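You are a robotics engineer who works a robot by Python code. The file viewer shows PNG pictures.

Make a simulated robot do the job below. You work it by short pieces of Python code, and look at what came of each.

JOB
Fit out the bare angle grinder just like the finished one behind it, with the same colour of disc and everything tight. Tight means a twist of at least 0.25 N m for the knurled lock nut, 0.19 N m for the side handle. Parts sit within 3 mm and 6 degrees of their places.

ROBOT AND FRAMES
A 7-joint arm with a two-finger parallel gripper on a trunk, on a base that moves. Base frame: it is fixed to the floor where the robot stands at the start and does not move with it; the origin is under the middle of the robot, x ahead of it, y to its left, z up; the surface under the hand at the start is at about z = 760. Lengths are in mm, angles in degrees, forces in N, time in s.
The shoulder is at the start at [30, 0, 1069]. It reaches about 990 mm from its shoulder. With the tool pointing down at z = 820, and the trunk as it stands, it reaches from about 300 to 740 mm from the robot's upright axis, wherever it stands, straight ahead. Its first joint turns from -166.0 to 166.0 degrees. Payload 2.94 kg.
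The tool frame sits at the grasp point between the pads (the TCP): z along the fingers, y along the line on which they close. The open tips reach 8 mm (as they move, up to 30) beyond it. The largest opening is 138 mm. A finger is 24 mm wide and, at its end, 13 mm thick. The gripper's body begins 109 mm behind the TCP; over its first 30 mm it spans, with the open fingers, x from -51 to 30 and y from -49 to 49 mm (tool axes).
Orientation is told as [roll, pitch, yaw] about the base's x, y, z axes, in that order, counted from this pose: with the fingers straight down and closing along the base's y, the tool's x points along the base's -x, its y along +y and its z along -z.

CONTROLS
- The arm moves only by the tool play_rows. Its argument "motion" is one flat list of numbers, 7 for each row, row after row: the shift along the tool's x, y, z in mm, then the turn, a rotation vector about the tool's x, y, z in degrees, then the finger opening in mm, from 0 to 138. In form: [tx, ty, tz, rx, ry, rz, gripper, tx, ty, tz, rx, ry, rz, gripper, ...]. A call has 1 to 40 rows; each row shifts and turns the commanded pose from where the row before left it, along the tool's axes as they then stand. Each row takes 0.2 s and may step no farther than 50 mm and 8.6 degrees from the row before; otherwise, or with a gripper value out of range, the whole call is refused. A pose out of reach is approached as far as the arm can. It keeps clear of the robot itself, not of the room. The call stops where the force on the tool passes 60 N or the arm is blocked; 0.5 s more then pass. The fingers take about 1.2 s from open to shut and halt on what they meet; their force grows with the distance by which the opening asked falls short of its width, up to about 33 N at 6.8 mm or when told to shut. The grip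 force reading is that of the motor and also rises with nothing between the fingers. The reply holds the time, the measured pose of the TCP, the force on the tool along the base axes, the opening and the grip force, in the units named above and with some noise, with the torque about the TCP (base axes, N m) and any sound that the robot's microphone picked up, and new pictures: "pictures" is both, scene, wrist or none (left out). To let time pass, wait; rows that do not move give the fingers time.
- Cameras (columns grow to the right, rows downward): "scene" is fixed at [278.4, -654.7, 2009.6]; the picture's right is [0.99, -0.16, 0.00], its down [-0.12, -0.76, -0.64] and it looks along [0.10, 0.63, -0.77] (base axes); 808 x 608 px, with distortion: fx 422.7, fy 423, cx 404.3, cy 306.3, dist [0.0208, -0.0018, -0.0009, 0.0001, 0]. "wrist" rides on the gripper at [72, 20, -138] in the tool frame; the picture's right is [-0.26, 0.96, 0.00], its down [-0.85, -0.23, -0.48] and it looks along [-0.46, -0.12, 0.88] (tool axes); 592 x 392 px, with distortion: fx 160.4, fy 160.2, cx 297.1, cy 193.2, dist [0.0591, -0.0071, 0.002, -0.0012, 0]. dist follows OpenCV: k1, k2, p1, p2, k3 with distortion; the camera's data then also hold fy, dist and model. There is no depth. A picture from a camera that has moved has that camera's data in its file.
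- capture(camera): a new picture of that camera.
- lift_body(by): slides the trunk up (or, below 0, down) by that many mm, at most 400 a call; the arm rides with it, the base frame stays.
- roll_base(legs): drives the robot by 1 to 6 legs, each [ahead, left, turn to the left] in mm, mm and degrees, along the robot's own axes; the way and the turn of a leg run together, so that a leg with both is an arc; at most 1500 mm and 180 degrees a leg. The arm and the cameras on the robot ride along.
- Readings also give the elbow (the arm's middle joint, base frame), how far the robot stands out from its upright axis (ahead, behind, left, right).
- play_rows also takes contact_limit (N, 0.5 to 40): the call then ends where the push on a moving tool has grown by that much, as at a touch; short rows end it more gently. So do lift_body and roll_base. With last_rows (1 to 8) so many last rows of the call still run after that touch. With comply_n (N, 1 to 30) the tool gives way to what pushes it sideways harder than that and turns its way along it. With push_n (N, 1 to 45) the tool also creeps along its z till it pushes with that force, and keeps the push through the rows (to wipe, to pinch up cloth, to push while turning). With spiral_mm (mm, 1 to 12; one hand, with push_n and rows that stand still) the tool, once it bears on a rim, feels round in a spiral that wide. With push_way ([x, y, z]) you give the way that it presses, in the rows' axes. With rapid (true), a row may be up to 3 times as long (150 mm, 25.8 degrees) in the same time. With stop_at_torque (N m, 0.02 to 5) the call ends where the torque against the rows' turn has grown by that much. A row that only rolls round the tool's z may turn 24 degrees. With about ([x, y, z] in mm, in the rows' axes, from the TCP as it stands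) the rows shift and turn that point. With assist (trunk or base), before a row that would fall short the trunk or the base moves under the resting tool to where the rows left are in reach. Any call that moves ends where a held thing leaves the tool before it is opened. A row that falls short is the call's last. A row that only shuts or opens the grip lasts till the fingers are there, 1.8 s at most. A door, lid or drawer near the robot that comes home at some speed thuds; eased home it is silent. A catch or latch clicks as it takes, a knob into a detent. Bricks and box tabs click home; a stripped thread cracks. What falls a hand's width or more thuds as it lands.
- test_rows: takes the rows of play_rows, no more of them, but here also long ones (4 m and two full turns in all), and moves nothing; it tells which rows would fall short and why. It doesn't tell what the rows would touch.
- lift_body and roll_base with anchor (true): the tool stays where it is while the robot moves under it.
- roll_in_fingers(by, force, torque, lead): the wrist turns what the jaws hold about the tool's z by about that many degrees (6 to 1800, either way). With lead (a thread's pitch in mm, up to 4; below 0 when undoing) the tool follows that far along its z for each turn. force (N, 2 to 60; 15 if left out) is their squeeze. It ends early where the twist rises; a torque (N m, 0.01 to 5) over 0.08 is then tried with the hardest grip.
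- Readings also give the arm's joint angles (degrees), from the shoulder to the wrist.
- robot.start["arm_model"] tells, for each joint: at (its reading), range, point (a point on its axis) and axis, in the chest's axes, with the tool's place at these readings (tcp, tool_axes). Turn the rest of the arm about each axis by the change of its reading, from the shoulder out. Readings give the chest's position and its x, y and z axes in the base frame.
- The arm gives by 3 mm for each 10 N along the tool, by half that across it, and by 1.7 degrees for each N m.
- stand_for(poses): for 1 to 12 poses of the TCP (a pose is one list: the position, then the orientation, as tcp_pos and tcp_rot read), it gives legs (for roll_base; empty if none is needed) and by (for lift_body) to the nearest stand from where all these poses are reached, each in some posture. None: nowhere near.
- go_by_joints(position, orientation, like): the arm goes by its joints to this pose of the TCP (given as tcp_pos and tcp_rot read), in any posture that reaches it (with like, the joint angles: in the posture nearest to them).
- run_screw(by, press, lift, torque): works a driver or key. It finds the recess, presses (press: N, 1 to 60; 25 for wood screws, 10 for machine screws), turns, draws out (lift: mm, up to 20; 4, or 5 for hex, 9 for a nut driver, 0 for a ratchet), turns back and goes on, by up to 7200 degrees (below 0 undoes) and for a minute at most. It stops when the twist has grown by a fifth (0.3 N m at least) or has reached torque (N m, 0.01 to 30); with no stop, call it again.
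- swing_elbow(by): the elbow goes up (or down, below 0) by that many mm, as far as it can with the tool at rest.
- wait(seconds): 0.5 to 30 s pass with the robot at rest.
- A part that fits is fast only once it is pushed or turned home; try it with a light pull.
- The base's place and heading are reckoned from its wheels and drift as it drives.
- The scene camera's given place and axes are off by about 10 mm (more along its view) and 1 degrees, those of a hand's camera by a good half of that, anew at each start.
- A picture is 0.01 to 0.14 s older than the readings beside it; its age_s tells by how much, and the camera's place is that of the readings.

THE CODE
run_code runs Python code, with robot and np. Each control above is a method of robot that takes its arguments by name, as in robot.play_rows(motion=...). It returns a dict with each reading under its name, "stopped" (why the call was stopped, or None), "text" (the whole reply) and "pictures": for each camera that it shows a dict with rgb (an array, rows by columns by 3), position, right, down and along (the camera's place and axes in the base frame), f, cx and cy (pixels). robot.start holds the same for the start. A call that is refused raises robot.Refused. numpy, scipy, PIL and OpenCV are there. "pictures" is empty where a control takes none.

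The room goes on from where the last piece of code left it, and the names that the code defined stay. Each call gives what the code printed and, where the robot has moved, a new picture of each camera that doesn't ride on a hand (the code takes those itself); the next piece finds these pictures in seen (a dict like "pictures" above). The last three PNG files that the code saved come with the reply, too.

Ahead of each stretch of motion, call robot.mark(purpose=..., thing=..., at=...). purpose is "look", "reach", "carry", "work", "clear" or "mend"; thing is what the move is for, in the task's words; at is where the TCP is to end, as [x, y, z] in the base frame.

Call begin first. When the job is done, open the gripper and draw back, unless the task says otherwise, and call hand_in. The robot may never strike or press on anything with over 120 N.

Request:
begin()

```text
The code runs in /workdir/runs/start0.
time: 0.0
tcp_pos: [206.0, -272.2, 1089.4]
tcp_rot: [0.1, 0.0, 0.0]
force: [-0.4, -0.3, 0.3]
torque: [0.0, 0.0, 0.03]
grip_width: 138.1
gripper_force: 0.2
joint angles: [-9.8, -17.7, -55.0, 115.5, -15.0, 75.4, -40.0]
elbow: [-54.2, -41.9, 1416.7]
trunk travel left (down, up): [-290.0, 164.0]
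robot x, y, heading: [-0.5, 2.8, 0.0]
stands out: [283.0, 283.0, 283.0, 366.0]
chest position: [0.2, 0.0, 1069.8]
chest axes: [[1.0, 0.0, 0.0], [0.0, 1.0, 0.0], [0.0, 0.0, 1.0]]
at 0 s; pictures: scene
```

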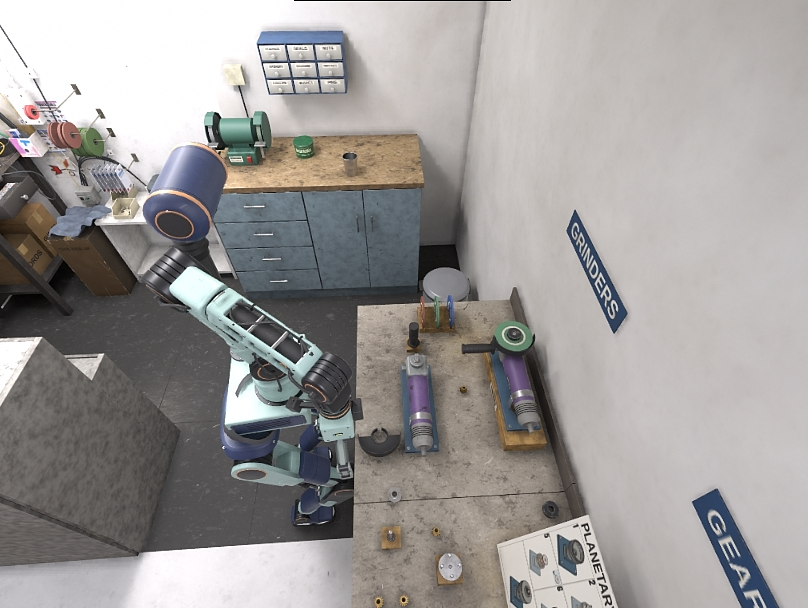

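```python
from PIL import Image
import cv2
print(robot.start.keys())
print(robot.start['arm_model'])
s=robot.capture(camera='scene'); w=robot.capture(camera='wrist')
print(s['text']); 
S=s['pictures']['scene']; W=w['pictures']['wrist']
print({k:v for k,v in S.items() if k!='rgb'});print({k:v for k,v in W.items() if k!='rgb'})
def crop(P,box,sc,name):
    im=Image.fromarray(np.asarray(P['rgb']).astype(np.uint8)).crop(box)
    im=im.resize((int(im.width*sc),int(im.height*sc)),Image.LANCZOS); im.save(name)
crop(S,(340,280,580,470),5,'a.png')
crop(S,(340,420,600,608),5,'b.png')
crop(W,(0,0,592,392),2,'c.png')
```

```text
dict_keys(['stopped', 'text', 'time', 'tcp_pos', 'tcp_rot', 'force', 'torque', 'grip_width', 'gripper_force', 'joint angles', 'elbow', 'trunk travel left (down, up)', 'robot x, y, heading', 'stands out', 'chest position', 'chest axes', 'pictures', 'arm_model'])
{'at': [-9.83, -17.74, -55.02, 115.5, -14.96, 75.38, -40.0], 'range': [[-164.0, 164.0], [-84.0, 118.0], [-147.0, 147.0], [2.0, 147.0], [-164.0, 164.0], [-115.0, 115.0], [-172.0, 172.0]], 'point': [[30.0, 0.0, -140.0], [30.0, 0.0, 0.0], [-2.4, -5.6, 102.9], [-54.9, -43.2, 348.9], [28.8, -125.0, 352.6], [205.2, -273.0, 292.5], [205.2, -273.0, 222.5]], 'axis': [[0.0, 0.0, -1.0], [-0.1708, 0.9853, 0.0], [-0.3003, -0.0521, 0.9524], [0.671, 0.6982, 0.2497], [0.7412, -0.6221, -0.2523], [0.6429, 0.766, 0.0], [0.0001, -0.0001, -1.0]], 'slides': [False, False, False, False, False, False, False], 'tcp': [205.2, -273.0, 20.5], 'tool_axes': [[-1.0, 0.0001, -0.0001], [0.0001, 1.0, -0.0001], [0.0001, -0.0001, -1.0]]}
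taken
{'position': array([ 278.4, -654.7, 2009.6]), 'right': array([ 0.9873, -0.159 ,  0.    ]), 'down': array([-0.1218, -0.7565, -0.6426]), 'along': array([ 0.1021,  0.6344, -0.7662]), 'f': 422.7, 'cx': 404.3, 'cy': 306.3, 'fy': 423.0, 'dist': array([ 0.0208, -0.0018, -0.0009,  0.0001,  0.    ]), 'model': 'radial', 'age_s': 0.053}
{'position': array([ 134.2, -252.2, 1228.4]), 'right': array([ 0.262 ,  0.965 , -0.0011]), 'down': array([ 0.8488, -0.2299,  0.4761]), 'along': array([ 0.4592, -0.1256, -0.8794]), 'f': 160.4, 'cx': 297.1, 'cy': 193.2, 'fy': 160.2, 'dist': array([ 0.0591, -0.0071,  0.002 , -0.0012,  0.    ]), 'model': 'radial', 'age_s': 0.046}
at 0 s; pictures: a.png, b.png, c.png
```

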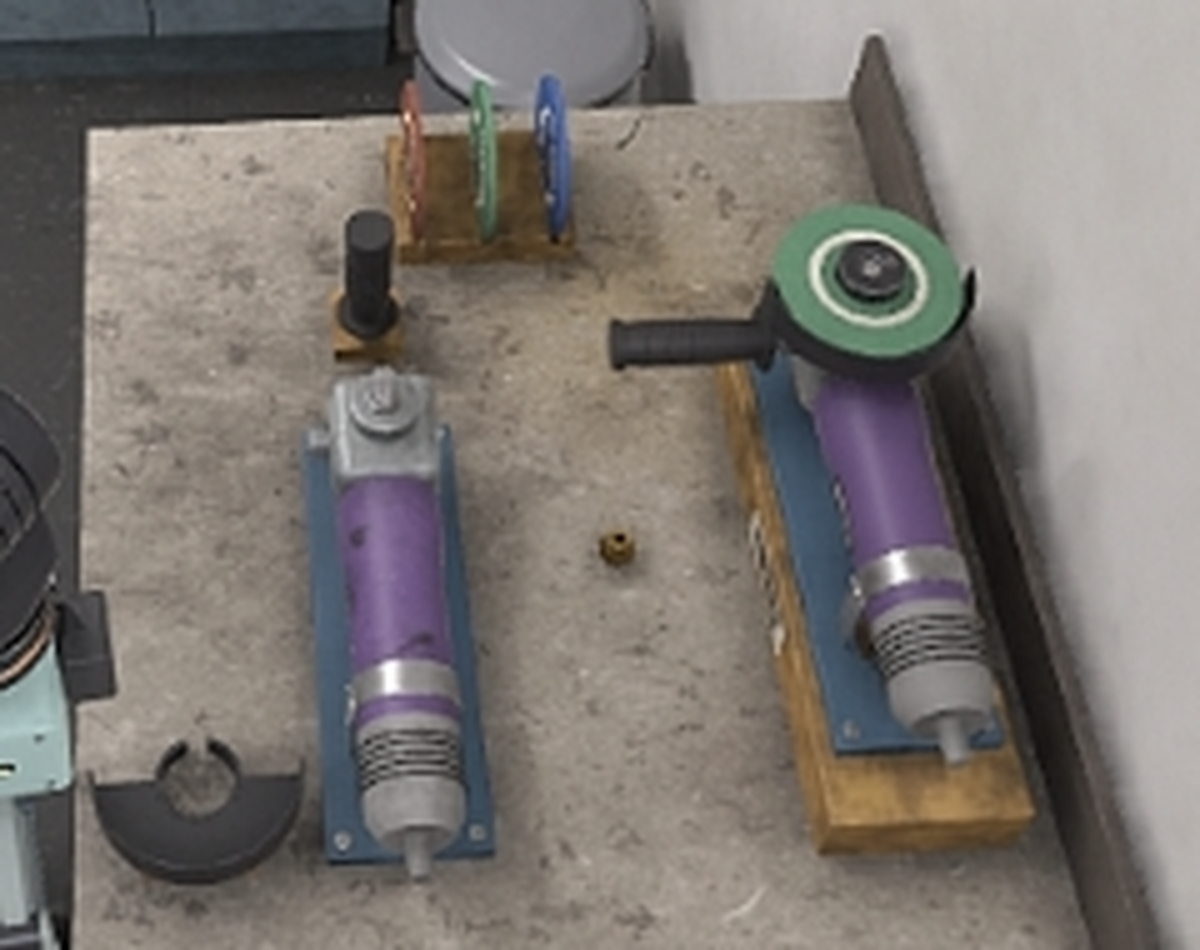

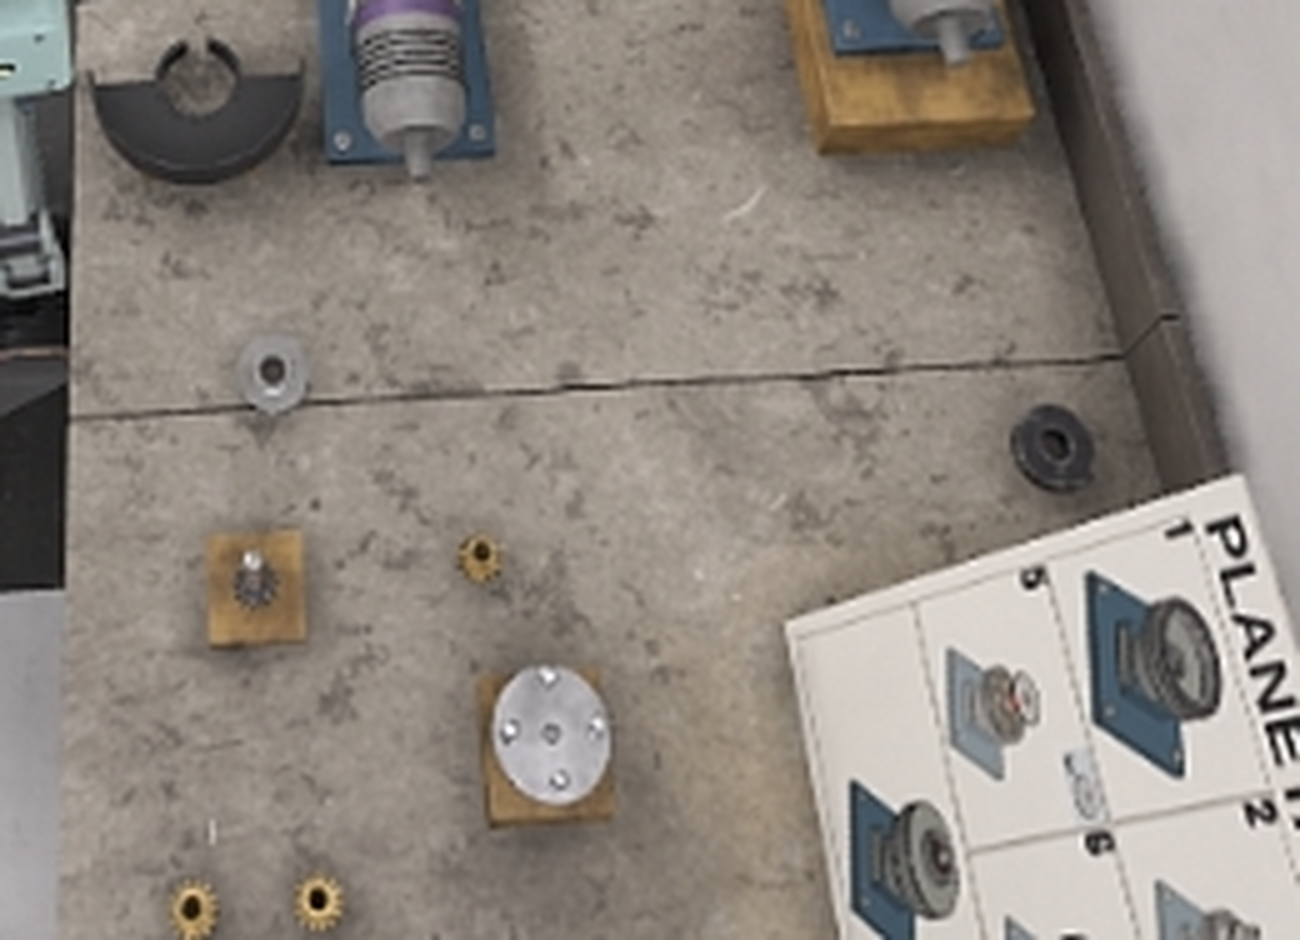

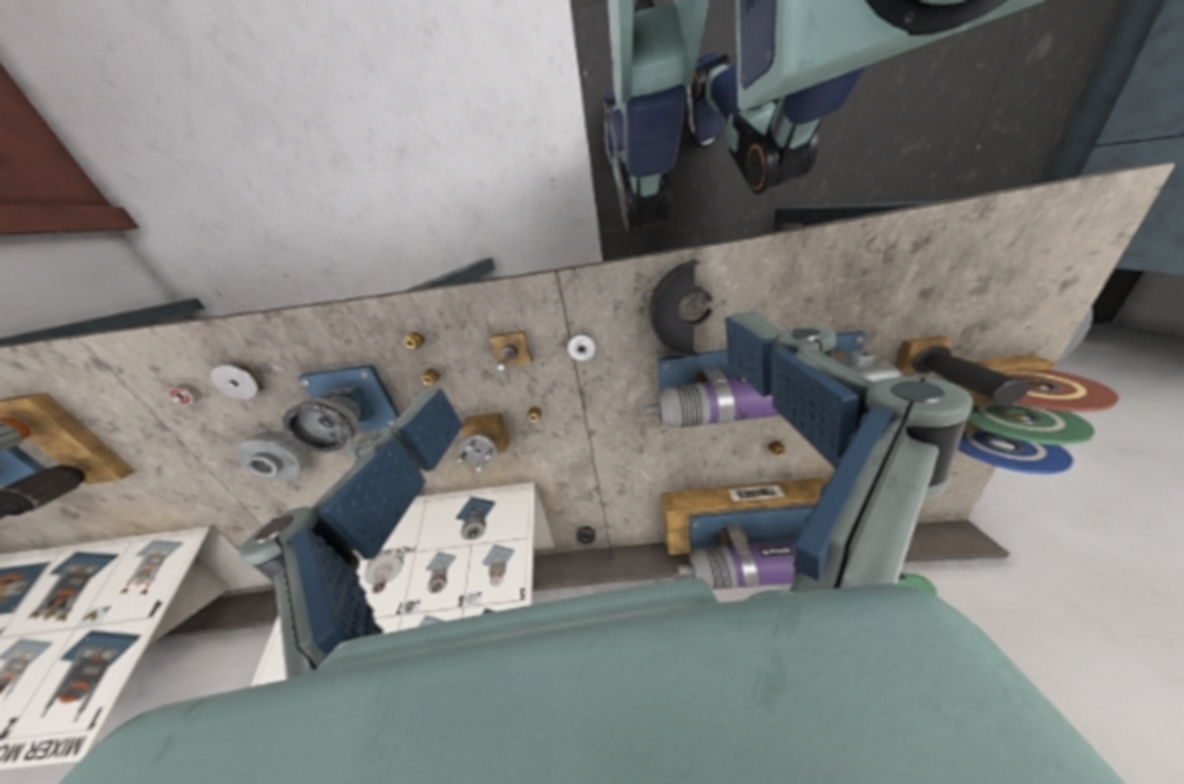

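```python
from scipy.spatial.transform import Rotation as Rot
def cap(cam,n=1):
    ims=[];P=None
    for i in range(n):
        r=robot.capture(camera=cam); P=dict(r['pictures'][cam]); ims.append(np.asarray(P['rgb']).astype(float))
    P['rgb']=np.mean(ims,0); return P
def KD(P):
    return np.array([[P['f'],0,P['cx']],[0,P['fy'],P['cy']],[0,0,1.]]),np.array(P['dist'],float)
def Rc(P):
    M=np.array([P['right'],P['down'],P['along']],float).T
    U,_,Vt=np.linalg.svd(M); return U@Vt
def ray(P,u,v):
    K,D=KD(P)
    x=cv2.undistortPointsIter(np.array([[[u,v]]],float),K,D,None,None,(3,100,1e-9))[0,0]
    d=Rc(P)@np.array([x[0],x[1],1]); return np.array(P['position'],float),d/np.linalg.norm(d)
def onz(P,u,v,z):
    o,d=ray(P,u,v); return o+d*(z-o[2])/d[2]
def proj(P,X):
    K,D=KD(P); X=np.atleast_2d(np.array(X,float))
    c=(X-P['position'])@Rc(P)
    return cv2.projectPoints(c,np.zeros(3),np.zeros(3),K,D)[0][:,0]
def tri(*obs):
    A=np.zeros((3,3));b=np.zeros(3);rs=[]
    for P,u,v in obs:
        o,d=ray(P,u,v);M=np.eye(3)-np.outer(d,d);A+=M;b+=M@o;rs.append((o,M))
    X=np.linalg.solve(A,b); return X,[round(float(np.linalg.norm(M@(X-o))),1) for o,M in rs]
np.set_printoptions(precision=2,suppress=True)
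S0=cap('scene',12); W0=cap('wrist',12)
def crop(P,box,sc,name,gamma=1):
    a=np.clip(np.asarray(P['rgb']),0,255); a=255*(a/255)**gamma
    im=Image.fromarray(a.astype(np.uint8)).crop(box)
    im=im.resize((int(im.width*sc),int(im.height*sc)),Image.BICUBIC); im.save(name); return im
print('flange',tri((S0,340+272/5-.5,420+371/5-.5),(W0,581/2-.5,348/2-.5)))
print('nut',tri((S0,340+1054/5-.5,420+446/5-.5),(W0,586/2-.5,535/2-.5)))
print('gear',tri((S0,340+617/5-.5,280+543/5-.5),(W0,777/2-.5,448/2-.5)))
print('guard',tri((S0,340+198/5-.5,280+778/5-.5),(W0,694/2-.5,307/2-.5)))
print('handle top',tri((S0,340+369/5-.5,280+228/5-.5),(W0,1015/2-.5,390/2-.5)))
print('corner',tri((S0,340+88/5-.5,280+129/5-.5),(W0,1173/2-.5,164/2-.5)))
print('seam',tri((S0,340+69/5-.5,420+419/5-.5),(W0,556/2-.5,270/2-.5)))
crop(S0,(450,305,550,385),12,'a.png',.8)
crop(S0,(390,285,470,385),11,'b.png',.8)
crop(S0,(350,410,450,510),11,'c.png',.7)
```

```text
flange (array([ 298.82, -310.71,  800.33]), [9.4, 9.4])
nut (array([ 707.33, -415.23,  784.71]), [13.7, 13.7])
gear (array([572.99, -27.48, 780.36]), [14.5, 14.5])
guard (array([ 280.74, -145.75,  802.57]), [11.1, 11.1])
handle top (array([450.52, 187.43, 873.96]), [10.3, 10.3])
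corner (array([273.77, 431.76, 728.52]), [10.8, 10.8])
seam (array([ 188.9 , -314.08,  800.71]), [7.1, 7.1])
at 0 s; pictures: a.png, b.png, c.png
```

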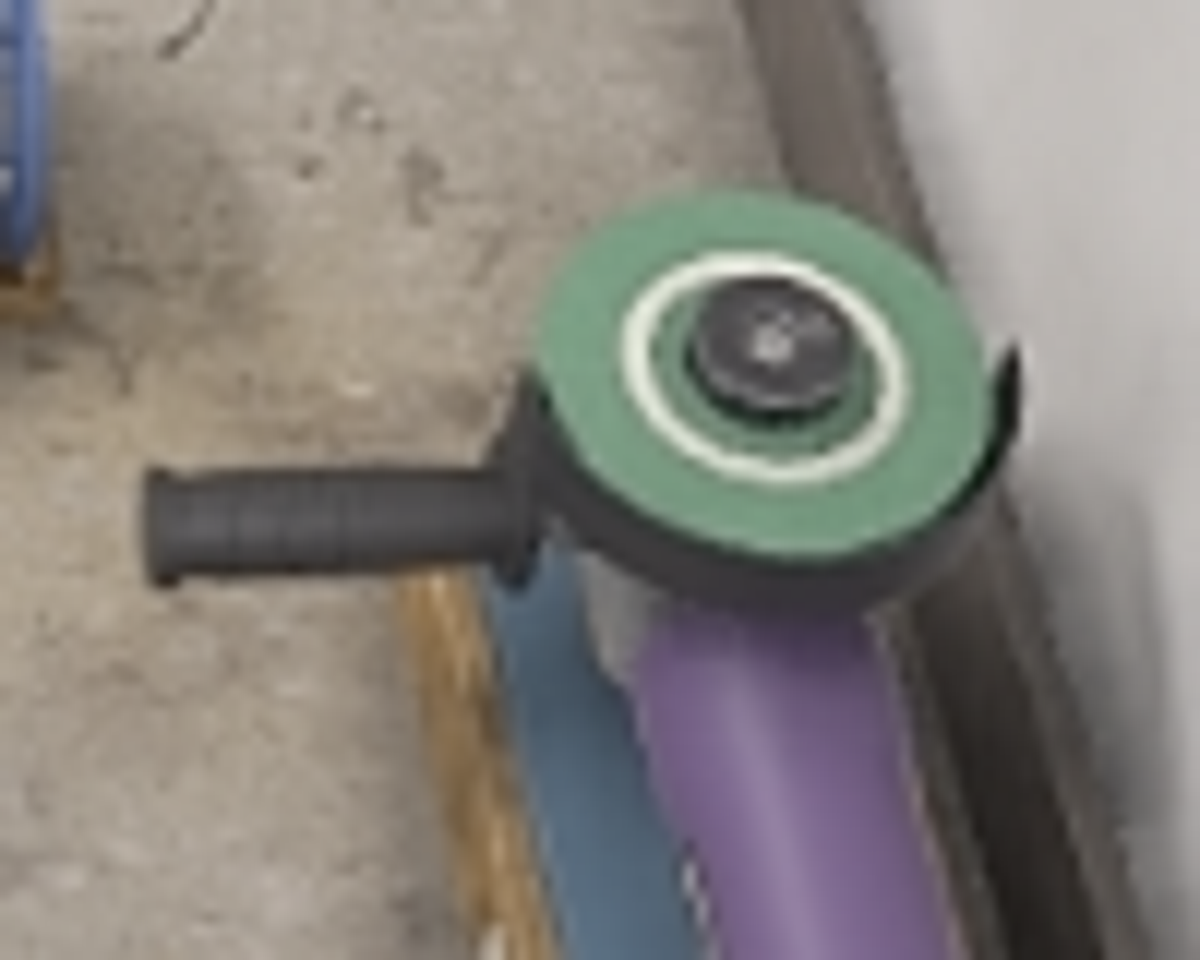

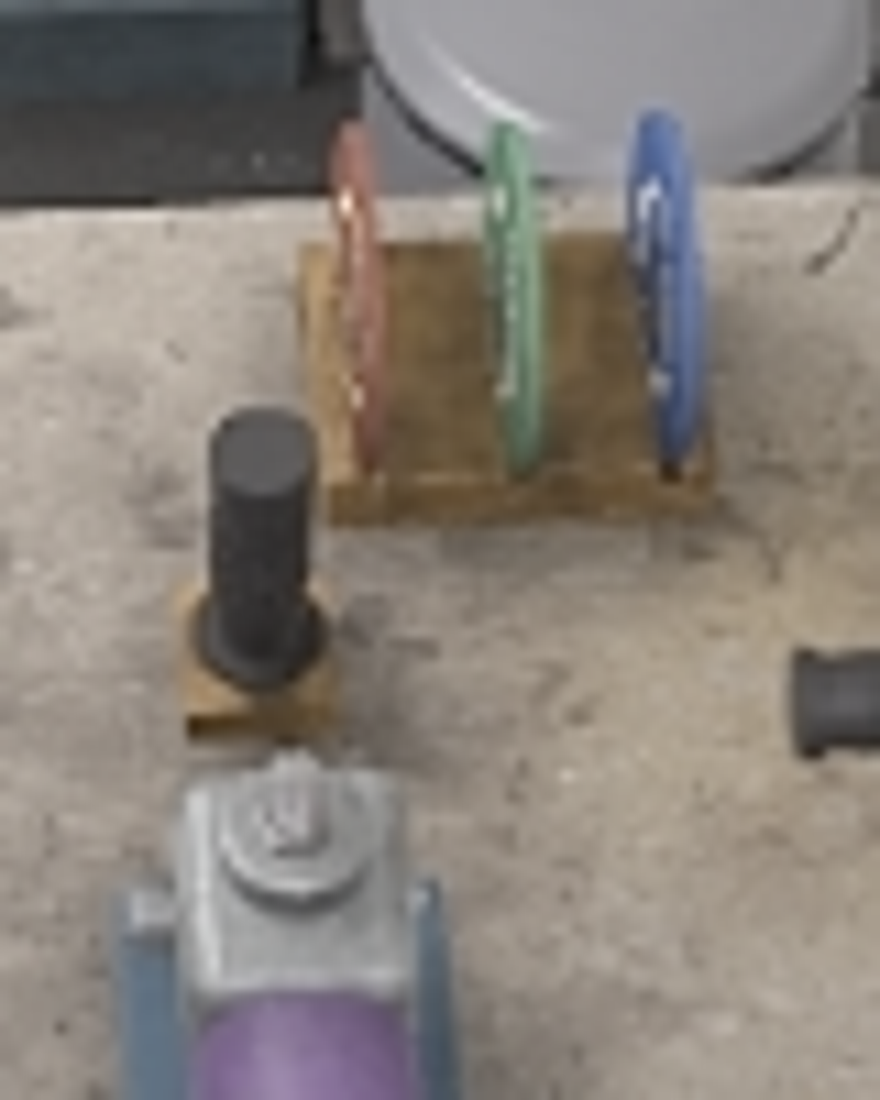

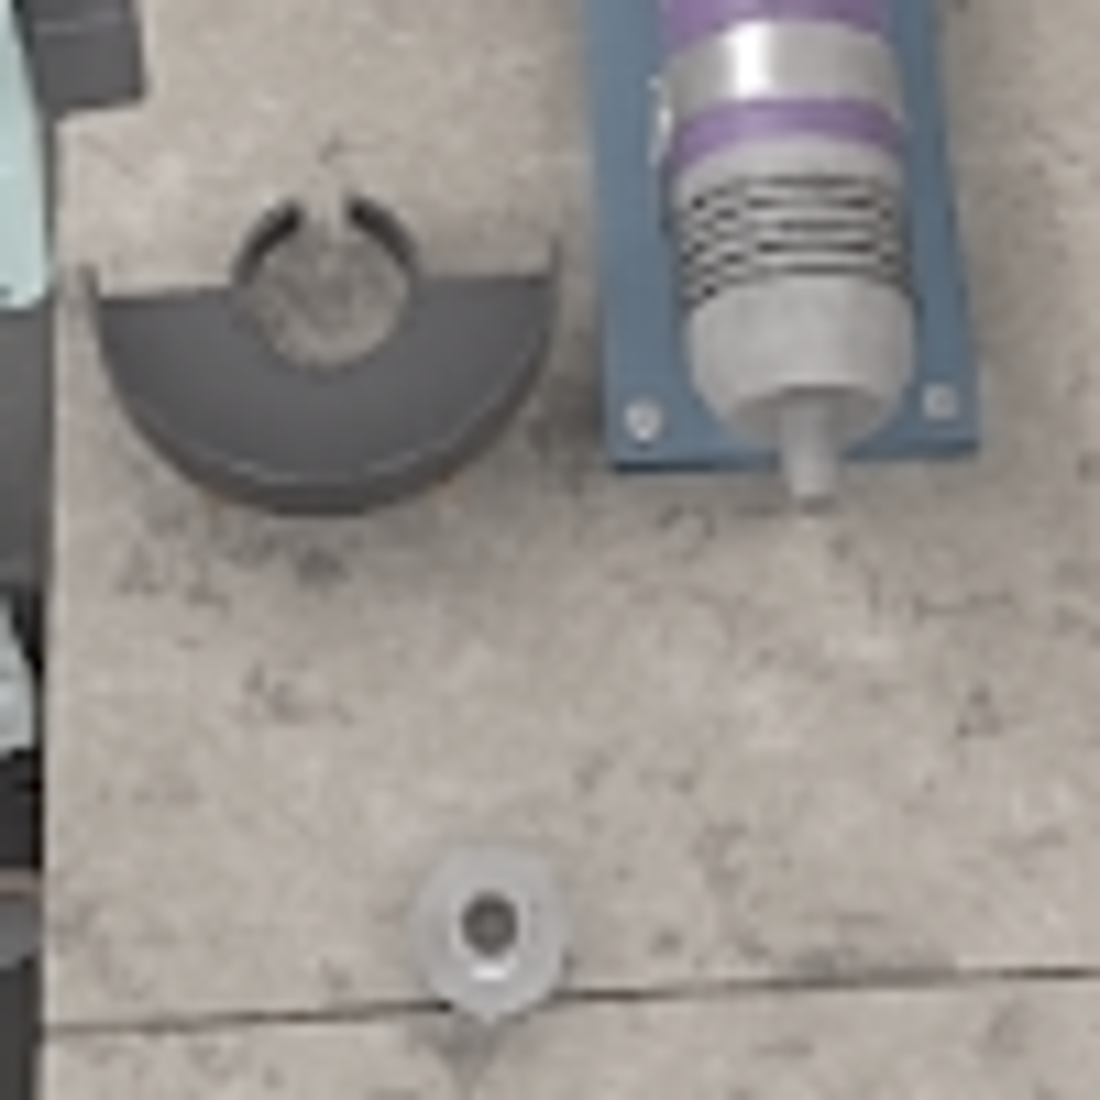

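```python
def topview(P,x0,x1,y0,y1,z,res=1.0,gamma=1):
    # picture: right = +x, up = +y
    xs=np.arange(x0,x1,res);ys=np.arange(y1,y0,-res)
    X,Y=np.meshgrid(xs,ys);pts=np.stack([X.ravel(),Y.ravel(),np.full(X.size,z)],1)
    uv=fproj(P,pts).reshape(X.shape+(2,)).astype(np.float32)
    a=cv2.remap(np.asarray(P['rgb']).astype(np.float32),uv[...,0],uv[...,1],cv2.INTER_CUBIC)
    return (255*(np.clip(a,0,255)/255)**gamma).astype(np.uint8)
def fproj(P,X):
    X=np.atleast_2d(np.array(X,float)); c=(X-P['position'])@Rc(P)
    z=np.maximum(c[:,2],1e-3);x=c[:,0]/z;y=c[:,1]/z;r2=x*x+y*y;k1,k2,p1,p2,k3=P['dist']
    bad=r2>7
    f=1+k1*r2+k2*r2*r2
    xd=x*f+2*p1*x*y+p2*(r2+2*x*x);yd=y*f+p1*(r2+2*y*y)+2*p2*x*y
    o=np.stack([P['f']*xd+P['cx'],P['fy']*yd+P['cy']],1);o[bad]=-1000;return o
def grid(a,x0,x1,y0,y1,res,step=50):
    a=a.copy()
    for x in np.arange(np.ceil(x0/step)*step,x1,step):
        u=int(round((x-x0)/res));b=a.copy();cv2.line(b,(u,0),(u,a.shape[0]),(255,0,0),1);a=cv2.addWeighted(a,.7,b,.3,0);cv2.putText(a,str(int(x)),(u+2,12),0,.4,(255,255,0),1)
    for y in np.arange(np.ceil(y0/step)*step,y1,step):
        v=int(round((y1-y)/res));b=a.copy();cv2.line(b,(0,v),(a.shape[1],v),(255,0,0),1);a=cv2.addWeighted(a,.7,b,.3,0);cv2.putText(a,str(int(y)),(2,v-2),0,.4,(255,255,0),1)
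    return a
B=(100,900,-600,500)
a=np.hstack([grid(topview(P,*B,760),*B,1) for P in (S0,W0)]);Image.fromarray(a).save('a.png')
crop(W0,(300,110,400,190),12,'b.png',.7)
crop(W0,(400,140,580,260),7,'c.png',.8)
```

```text
at 0 s; pictures: a.png, b.png, c.png
```

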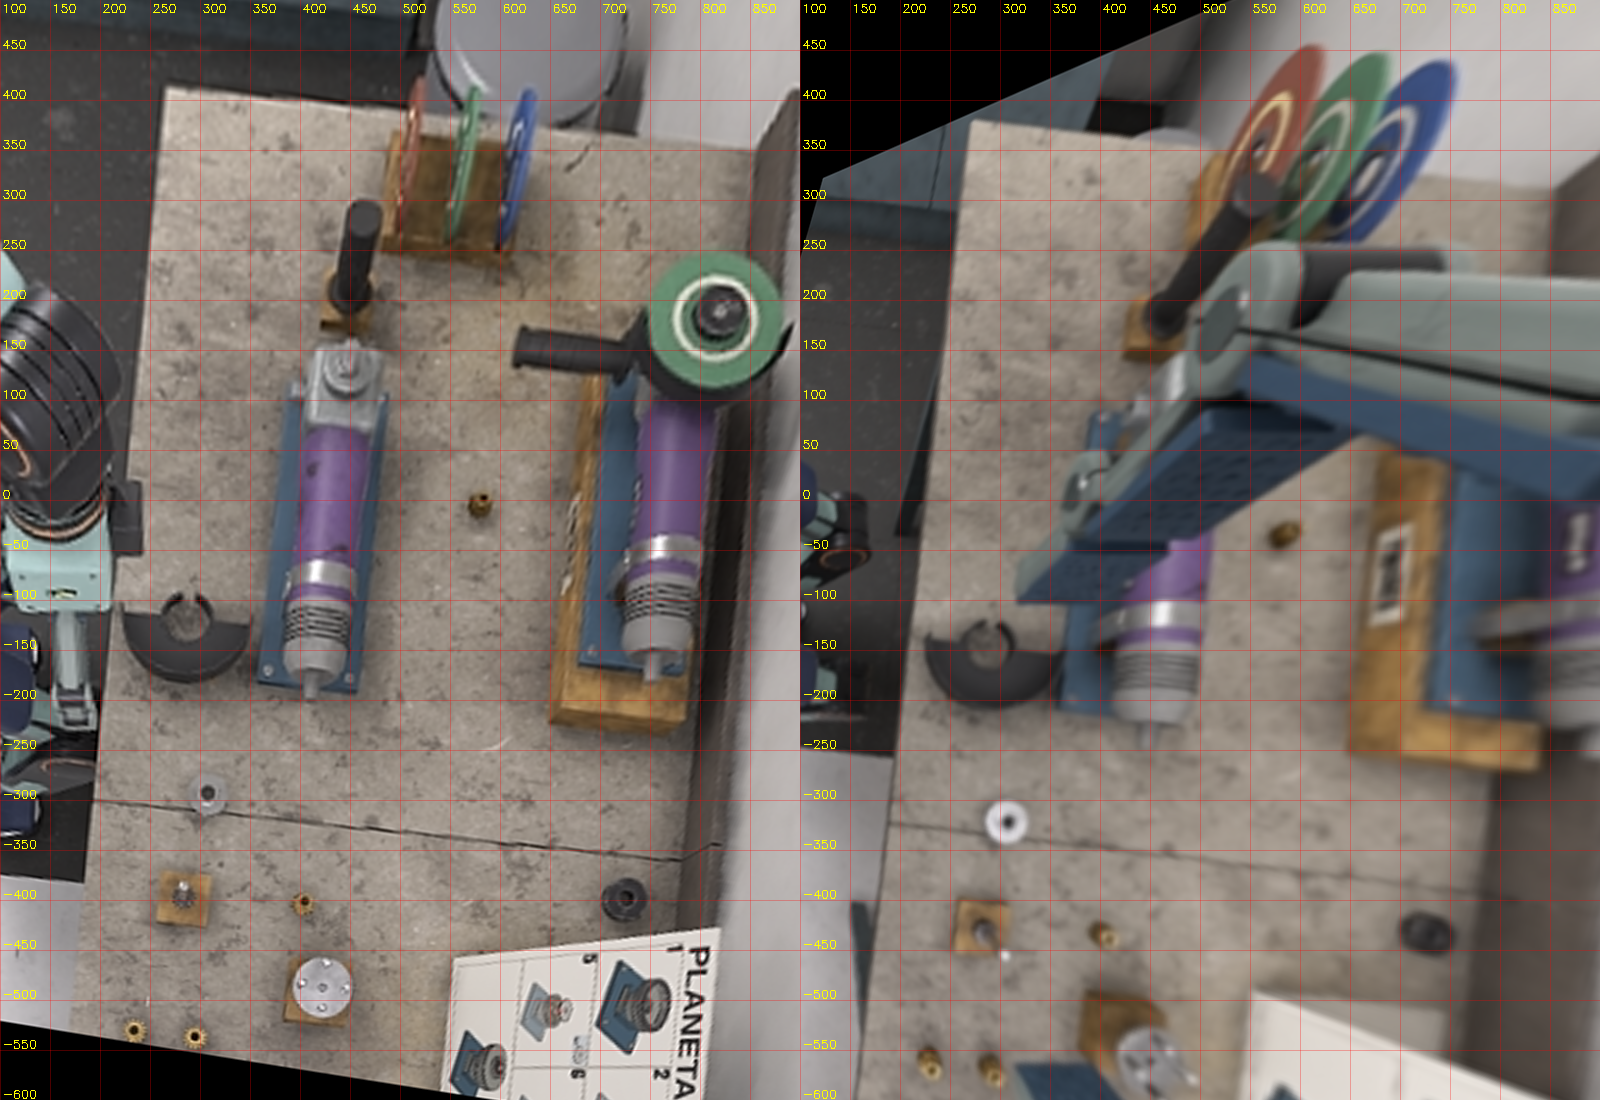

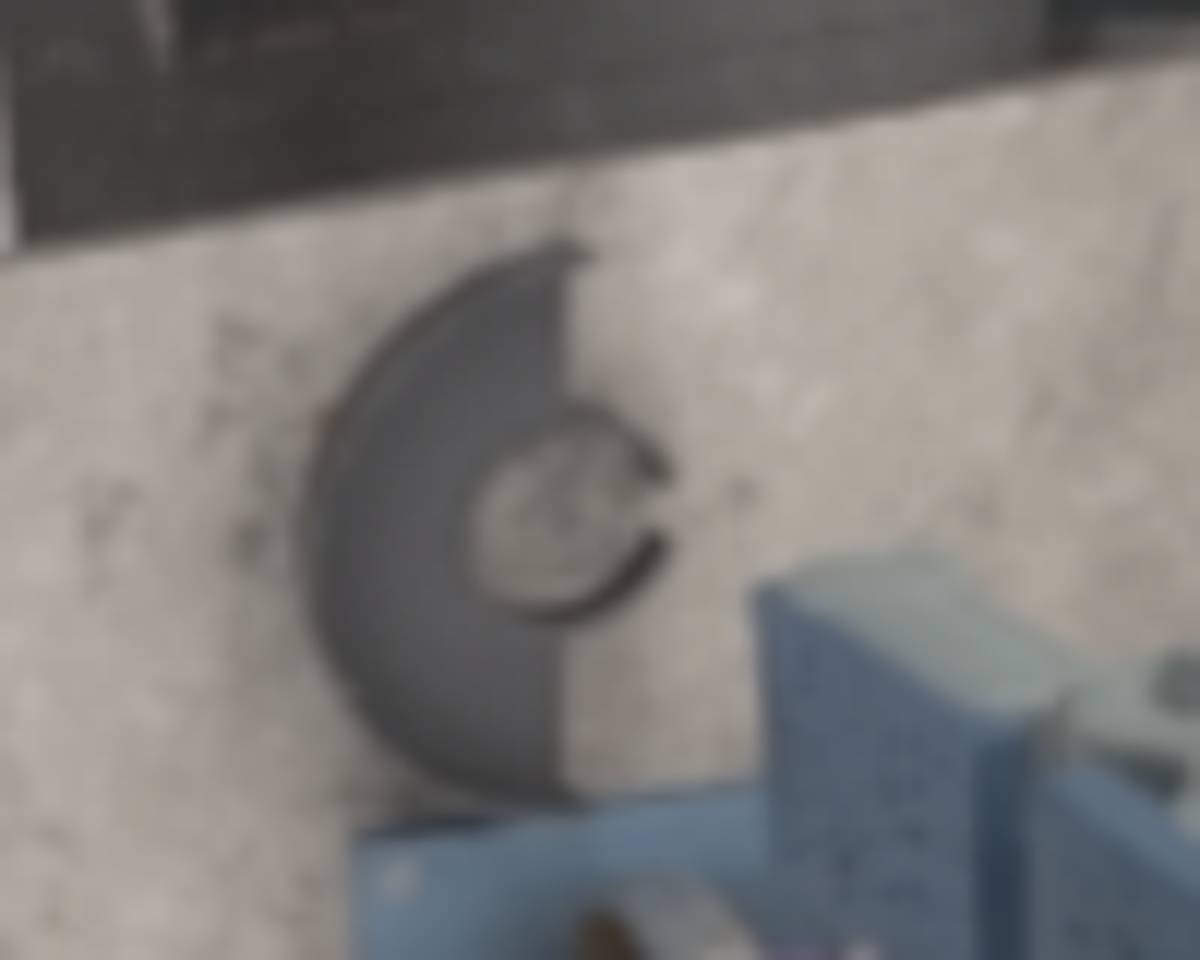

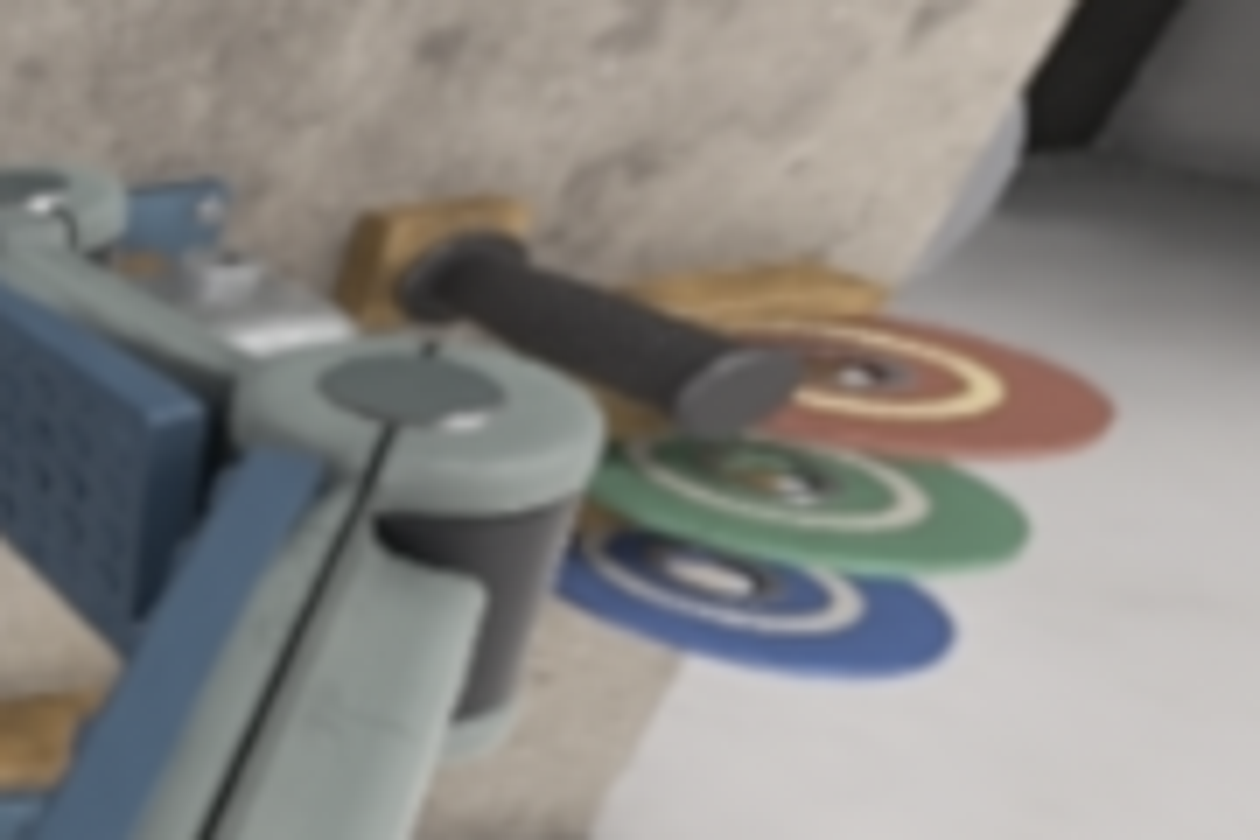

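```python
R0=np.diag([-1.,1,-1])
def Rof(rpy): return Rot.from_euler('xyz',rpy,degrees=True).as_matrix()@R0
def rpyof(R): return Rot.from_matrix(R@R0.T).as_euler('xyz',degrees=True)
for i in range(4):
    r=robot.capture(camera='wrist'); P=r['pictures']['wrist']; print(r.keys() if i==0 else '',P['position'],P['right'].round(4).tolist(),P['along'].round(4).tolist())
p=np.array(robot.start['tcp_pos']);R=Rof(robot.start['tcp_rot'])
print(R.T@(W0['position']-p)); print((R.T@Rc(W0)).round(4).tolist())
def overlay(P,box,sc,name,pts=None,curves=None,gamma=1,ticks=True):
    im=np.array(crop(P,box,sc,name,gamma)).copy()
    f=lambda uv:(np.array(uv)+.5-np.array(box[:2]))*sc-.5
    cols=[(255,0,0),(0,255,0),(0,200,255),(255,255,0),(255,0,255)]
    if pts is not None:
        for uv in fproj(P,pts):
            q=f(uv); cv2.drawMarker(im,(int(round(q[0])),int(round(q[1]))),(255,0,0),cv2.MARKER_CROSS,9,1)
    if curves is not None:
        for i,c in enumerate(curves):
            q=f(fproj(P,c)); cv2.polylines(im,[np.round(q*16).astype(np.int32)],False,cols[i%5],1,cv2.LINE_AA,4)
    if ticks:
        st=10 if sc>=5 else (20 if sc>=3 else 50)
        for u in range(int(np.ceil(box[0]/st))*st,box[2],st):
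            q=int(f((u,0))[0]); cv2.line(im,(q,0),(q,8),(255,255,0),1); cv2.putText(im,str(u),(q-12,20),0,.4,(255,255,0),1)
        for v in range(int(np.ceil(box[1]/st))*st,box[3],st):
            q=int(f((0,v))[1]); cv2.line(im,(0,q),(8,q),(255,255,0),1); cv2.putText(im,str(v),(10,q+4),0,.4,(255,255,0),1)
    Image.fromarray(im).save(name); return im
pts=[p+R@np.array([x,y,8]) for x in(-12,12) for y in (-69,69)]
overlay(W0,(340,140,440,240),10,'a.png',pts)
overlay(W0,(150,180,250,280),10,'b.png',pts)
print(robot.stand_for(poses=[[715,-425,795,0,0,0]])['text'])
```

```text
dict_keys(['stopped', 'text', 'taken', 'pictures']) [ 134.2 -252.2 1228.4] [0.262, 0.965, -0.0011] [0.4592, -0.1256, -0.8794]
 [ 134.2 -252.2 1228.4] [0.262, 0.965, -0.0011] [0.4592, -0.1256, -0.8794]
 [ 134.2 -252.2 1228.4] [0.262, 0.965, -0.0011] [0.4592, -0.1256, -0.8794]
 [ 134.2 -252.2 1228.4] [0.262, 0.965, -0.0011] [0.4592, -0.1256, -0.8794]
[  71.8    20.24 -138.96]
[[-0.262, -0.8488, -0.4592], [0.9651, -0.2291, -0.1272], [0.0028, -0.4765, 0.8792]]
legs: [[75.0, -150.0, 0.0]]
by: 0.0
at 0 s; pictures: scene, a.png, b.png
```

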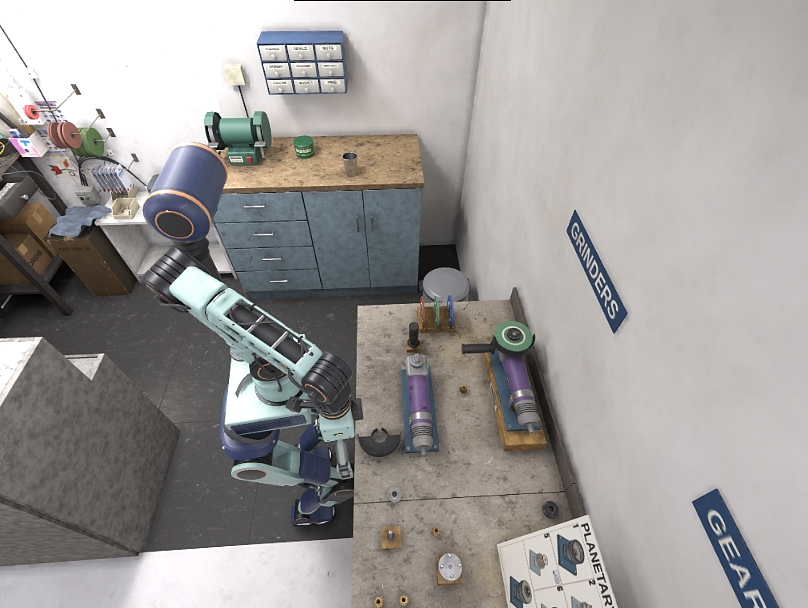

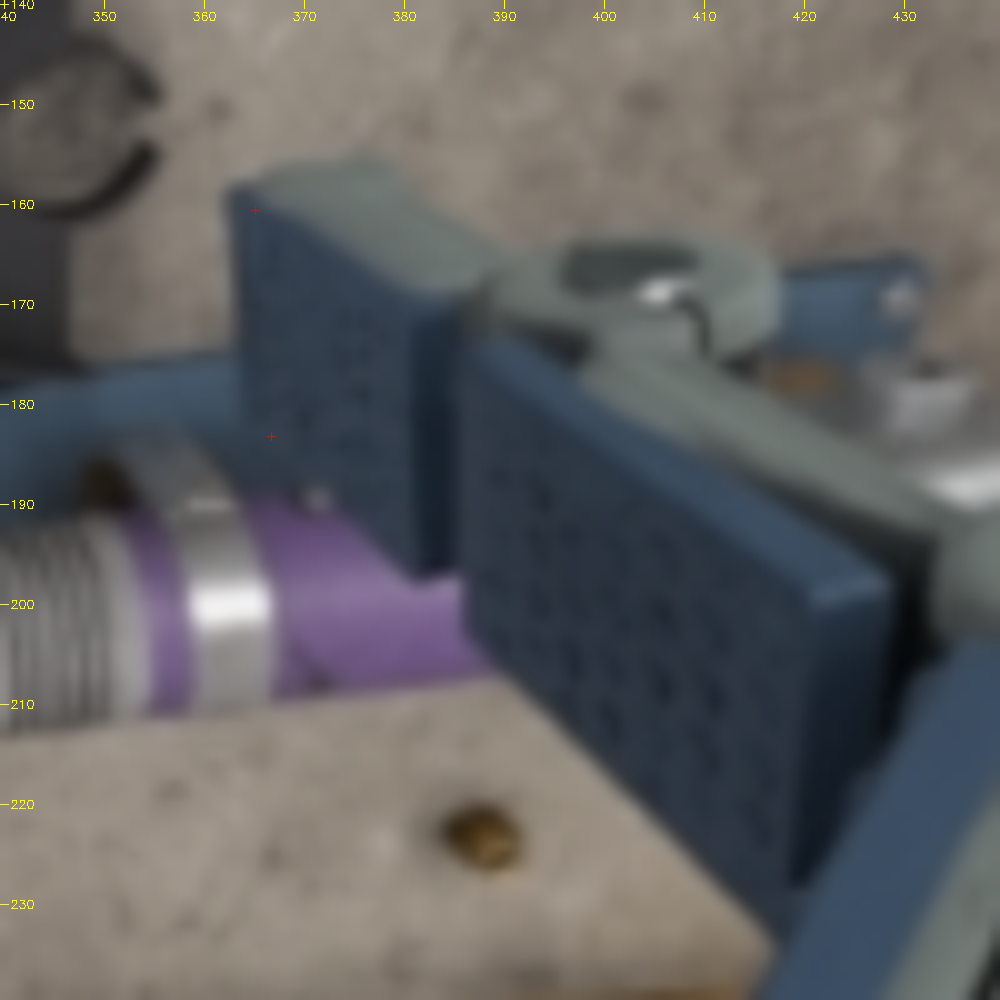

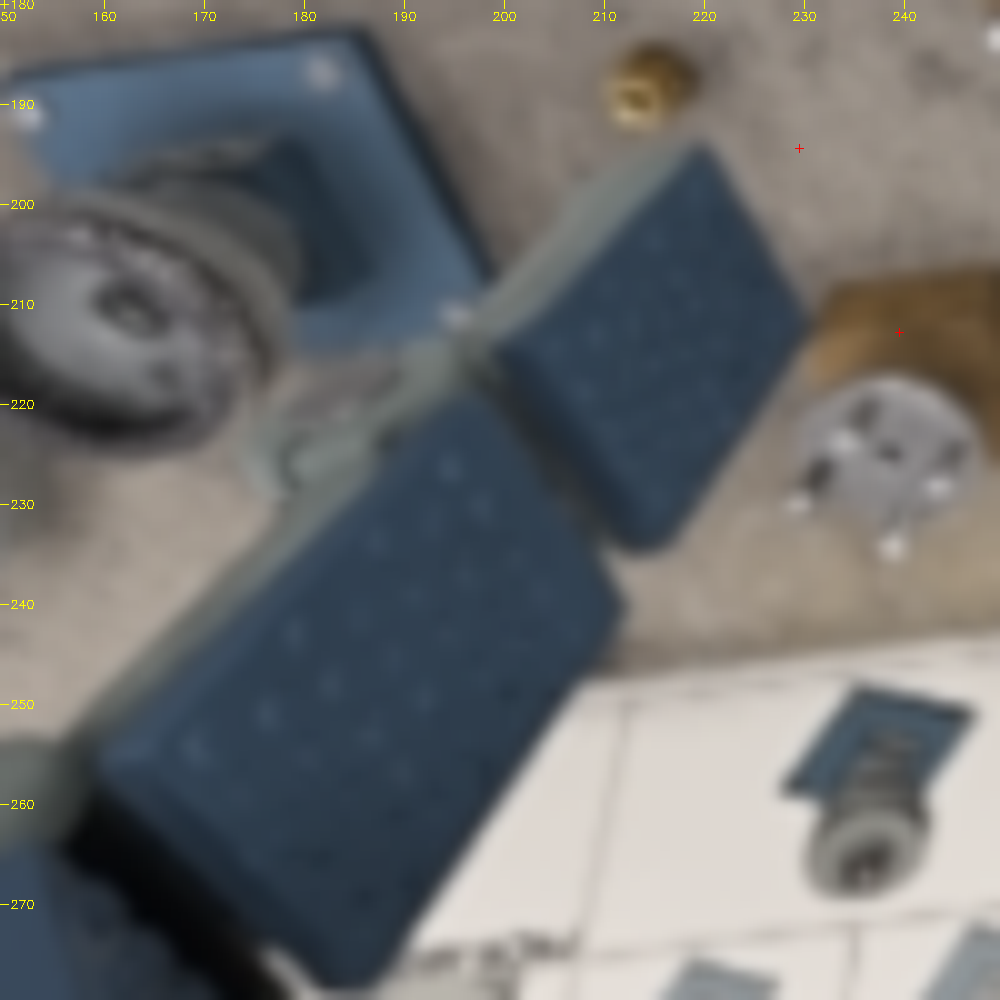

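```python
from scipy.spatial.transform import Slerp
LOG=[]; V={}   # readings, wrist views
st={'p':np.array(robot.start['tcp_pos'],float),'R':Rof(robot.start['tcp_rot']),'g':138.}
W0['tcp']=(st['p'].copy(),st['R'].copy()); W0['g']=138.1; V['w0']=W0
def note(r,show=True):
    LOG.append(r); st['p']=np.array(r['tcp_pos'],float); st['R']=Rof(r['tcp_rot']); st['last']=r
    if show:
        print('t',r['time'],'pos',r['tcp_pos'],'rot',r['tcp_rot'],'F',r['force'],'T',r['torque'],'w',r['grip_width'],'gf',r['gripper_force'],'stop',r['stopped'],'\n  q',r['joint angles'])
        known={'stopped','text','time','tcp_pos','tcp_rot','force','torque','grip_width','gripper_force','joint angles','elbow','trunk travel left (down, up)','robot x, y, heading','stands out','chest position','chest axes','pictures'}
        for k in r:
            if k not in known: print('  ',k,':',r[k])
    return r
def rows_from(poses,p=None,R=None):
    p=st['p'].copy() if p is None else p; R=st['R'].copy() if R is None else R; out=[]
    for q,Q,g in poses:
        out+=list(R.T@(np.array(q)-p))+list(Rot.from_matrix(R.T@Q).as_rotvec(degrees=True))+[float(g)]
        p,R=np.array(q,float),Q
    return [float(x) for x in out]
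def path(wps,step=40,astep=7.5,blend=0,p=None,R=None,g=None,ease=True):
    """wps: list of (pos,R,grip). Smooth, corner-rounded path as list of poses."""
    P=[st['p'].copy() if p is None else np.array(p,float)];Rs=[st['R'].copy() if R is None else R];G=[st['g'] if g is None else g]
    for q,Q,gg in wps:
        P.append(np.array(q,float));Rs.append(Rs[-1] if Q is None else Q);G.append(G[-1] if gg is None else gg)
    T=[0]
    for i in range(1,len(P)):
        a=np.degrees(Rot.from_matrix(Rs[i-1].T@Rs[i]).magnitude())
        T.append(T[-1]+max(np.linalg.norm(P[i]-P[i-1])/step,a/astep,1e-3))
    T=np.array(T);P=np.array(P);sl=Slerp(T,Rot.from_matrix(np.array(Rs)))
    pos=lambda t:np.array([np.interp(t,T,P[:,k]) for k in range(3)])
    def spos(t):
        for i in range(1,len(T)-1):
            b=min(blend/step,(T[i]-T[i-1])/2,(T[i+1]-T[i])/2)
            if b>0 and abs(t-T[i])<b:
                s=(t-T[i]+b)/(2*b); return (1-s)**2*pos(T[i]-b)+2*s*(1-s)*P[i]+s*s*pos(T[i]+b)
        return pos(t)
    L=T[-1]
    if ease and L>1.0:
        n=int(np.ceil(L+1.0)); w=np.ones(n); w[0]=.55; w[-1]=.45
    else:
        n=int(np.ceil(L)); w=np.ones(n)
    ts=np.minimum(np.cumsum(w)/w.sum()*L,L)
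    return [(spos(t),sl(t).as_matrix(),float(np.interp(t,T,G))) for t in ts]
def go(wps,step=40,astep=7.5,blend=0,hold=0,ease=True,**kw):
    ps=path(wps,step,astep,blend,ease=ease); ps+= [ps[-1]]*hold
    assert len(ps)<=40,len(ps)
    r=robot.play_rows(motion=rows_from(ps),**kw); st['g']=ps[-1][2]; return note(r)
def view(name,n=8):
    P=cap('wrist',n); P['tcp']=(st['p'].copy(),st['R'].copy()); P['g']=st['last']['grip_width']; V[name]=P
    return P
def Rz(y): return Rof([0,0,y])
robot.mark(purpose='reach',thing='guard',at=[280,-205,800])
go([([270,-212,950],Rz(-6.5),70)])
P=view('w1'); print(st['R'].T@(P['position']-st['p']))
overlay(P,(0,0,592,392),2.5,'a.png');
```

```text
t 1.7 pos [268.2, -216.5, 949.2] rot [0.0, 0.0, -6.3] F [-0.1, -0.1, 0.1] T [0.0, -0.03, -0.03] w 69.7 gf 0.1 stop None 
  q [-14.4, 1.2, -57.1, 131.1, 1.3, 48.3, -37.2]
   joints allow a turn about the tool's z of : [210.0, -130.0]
[  71.63   20.06 -136.4 ]
at 2 s; pictures: scene, a.png
```

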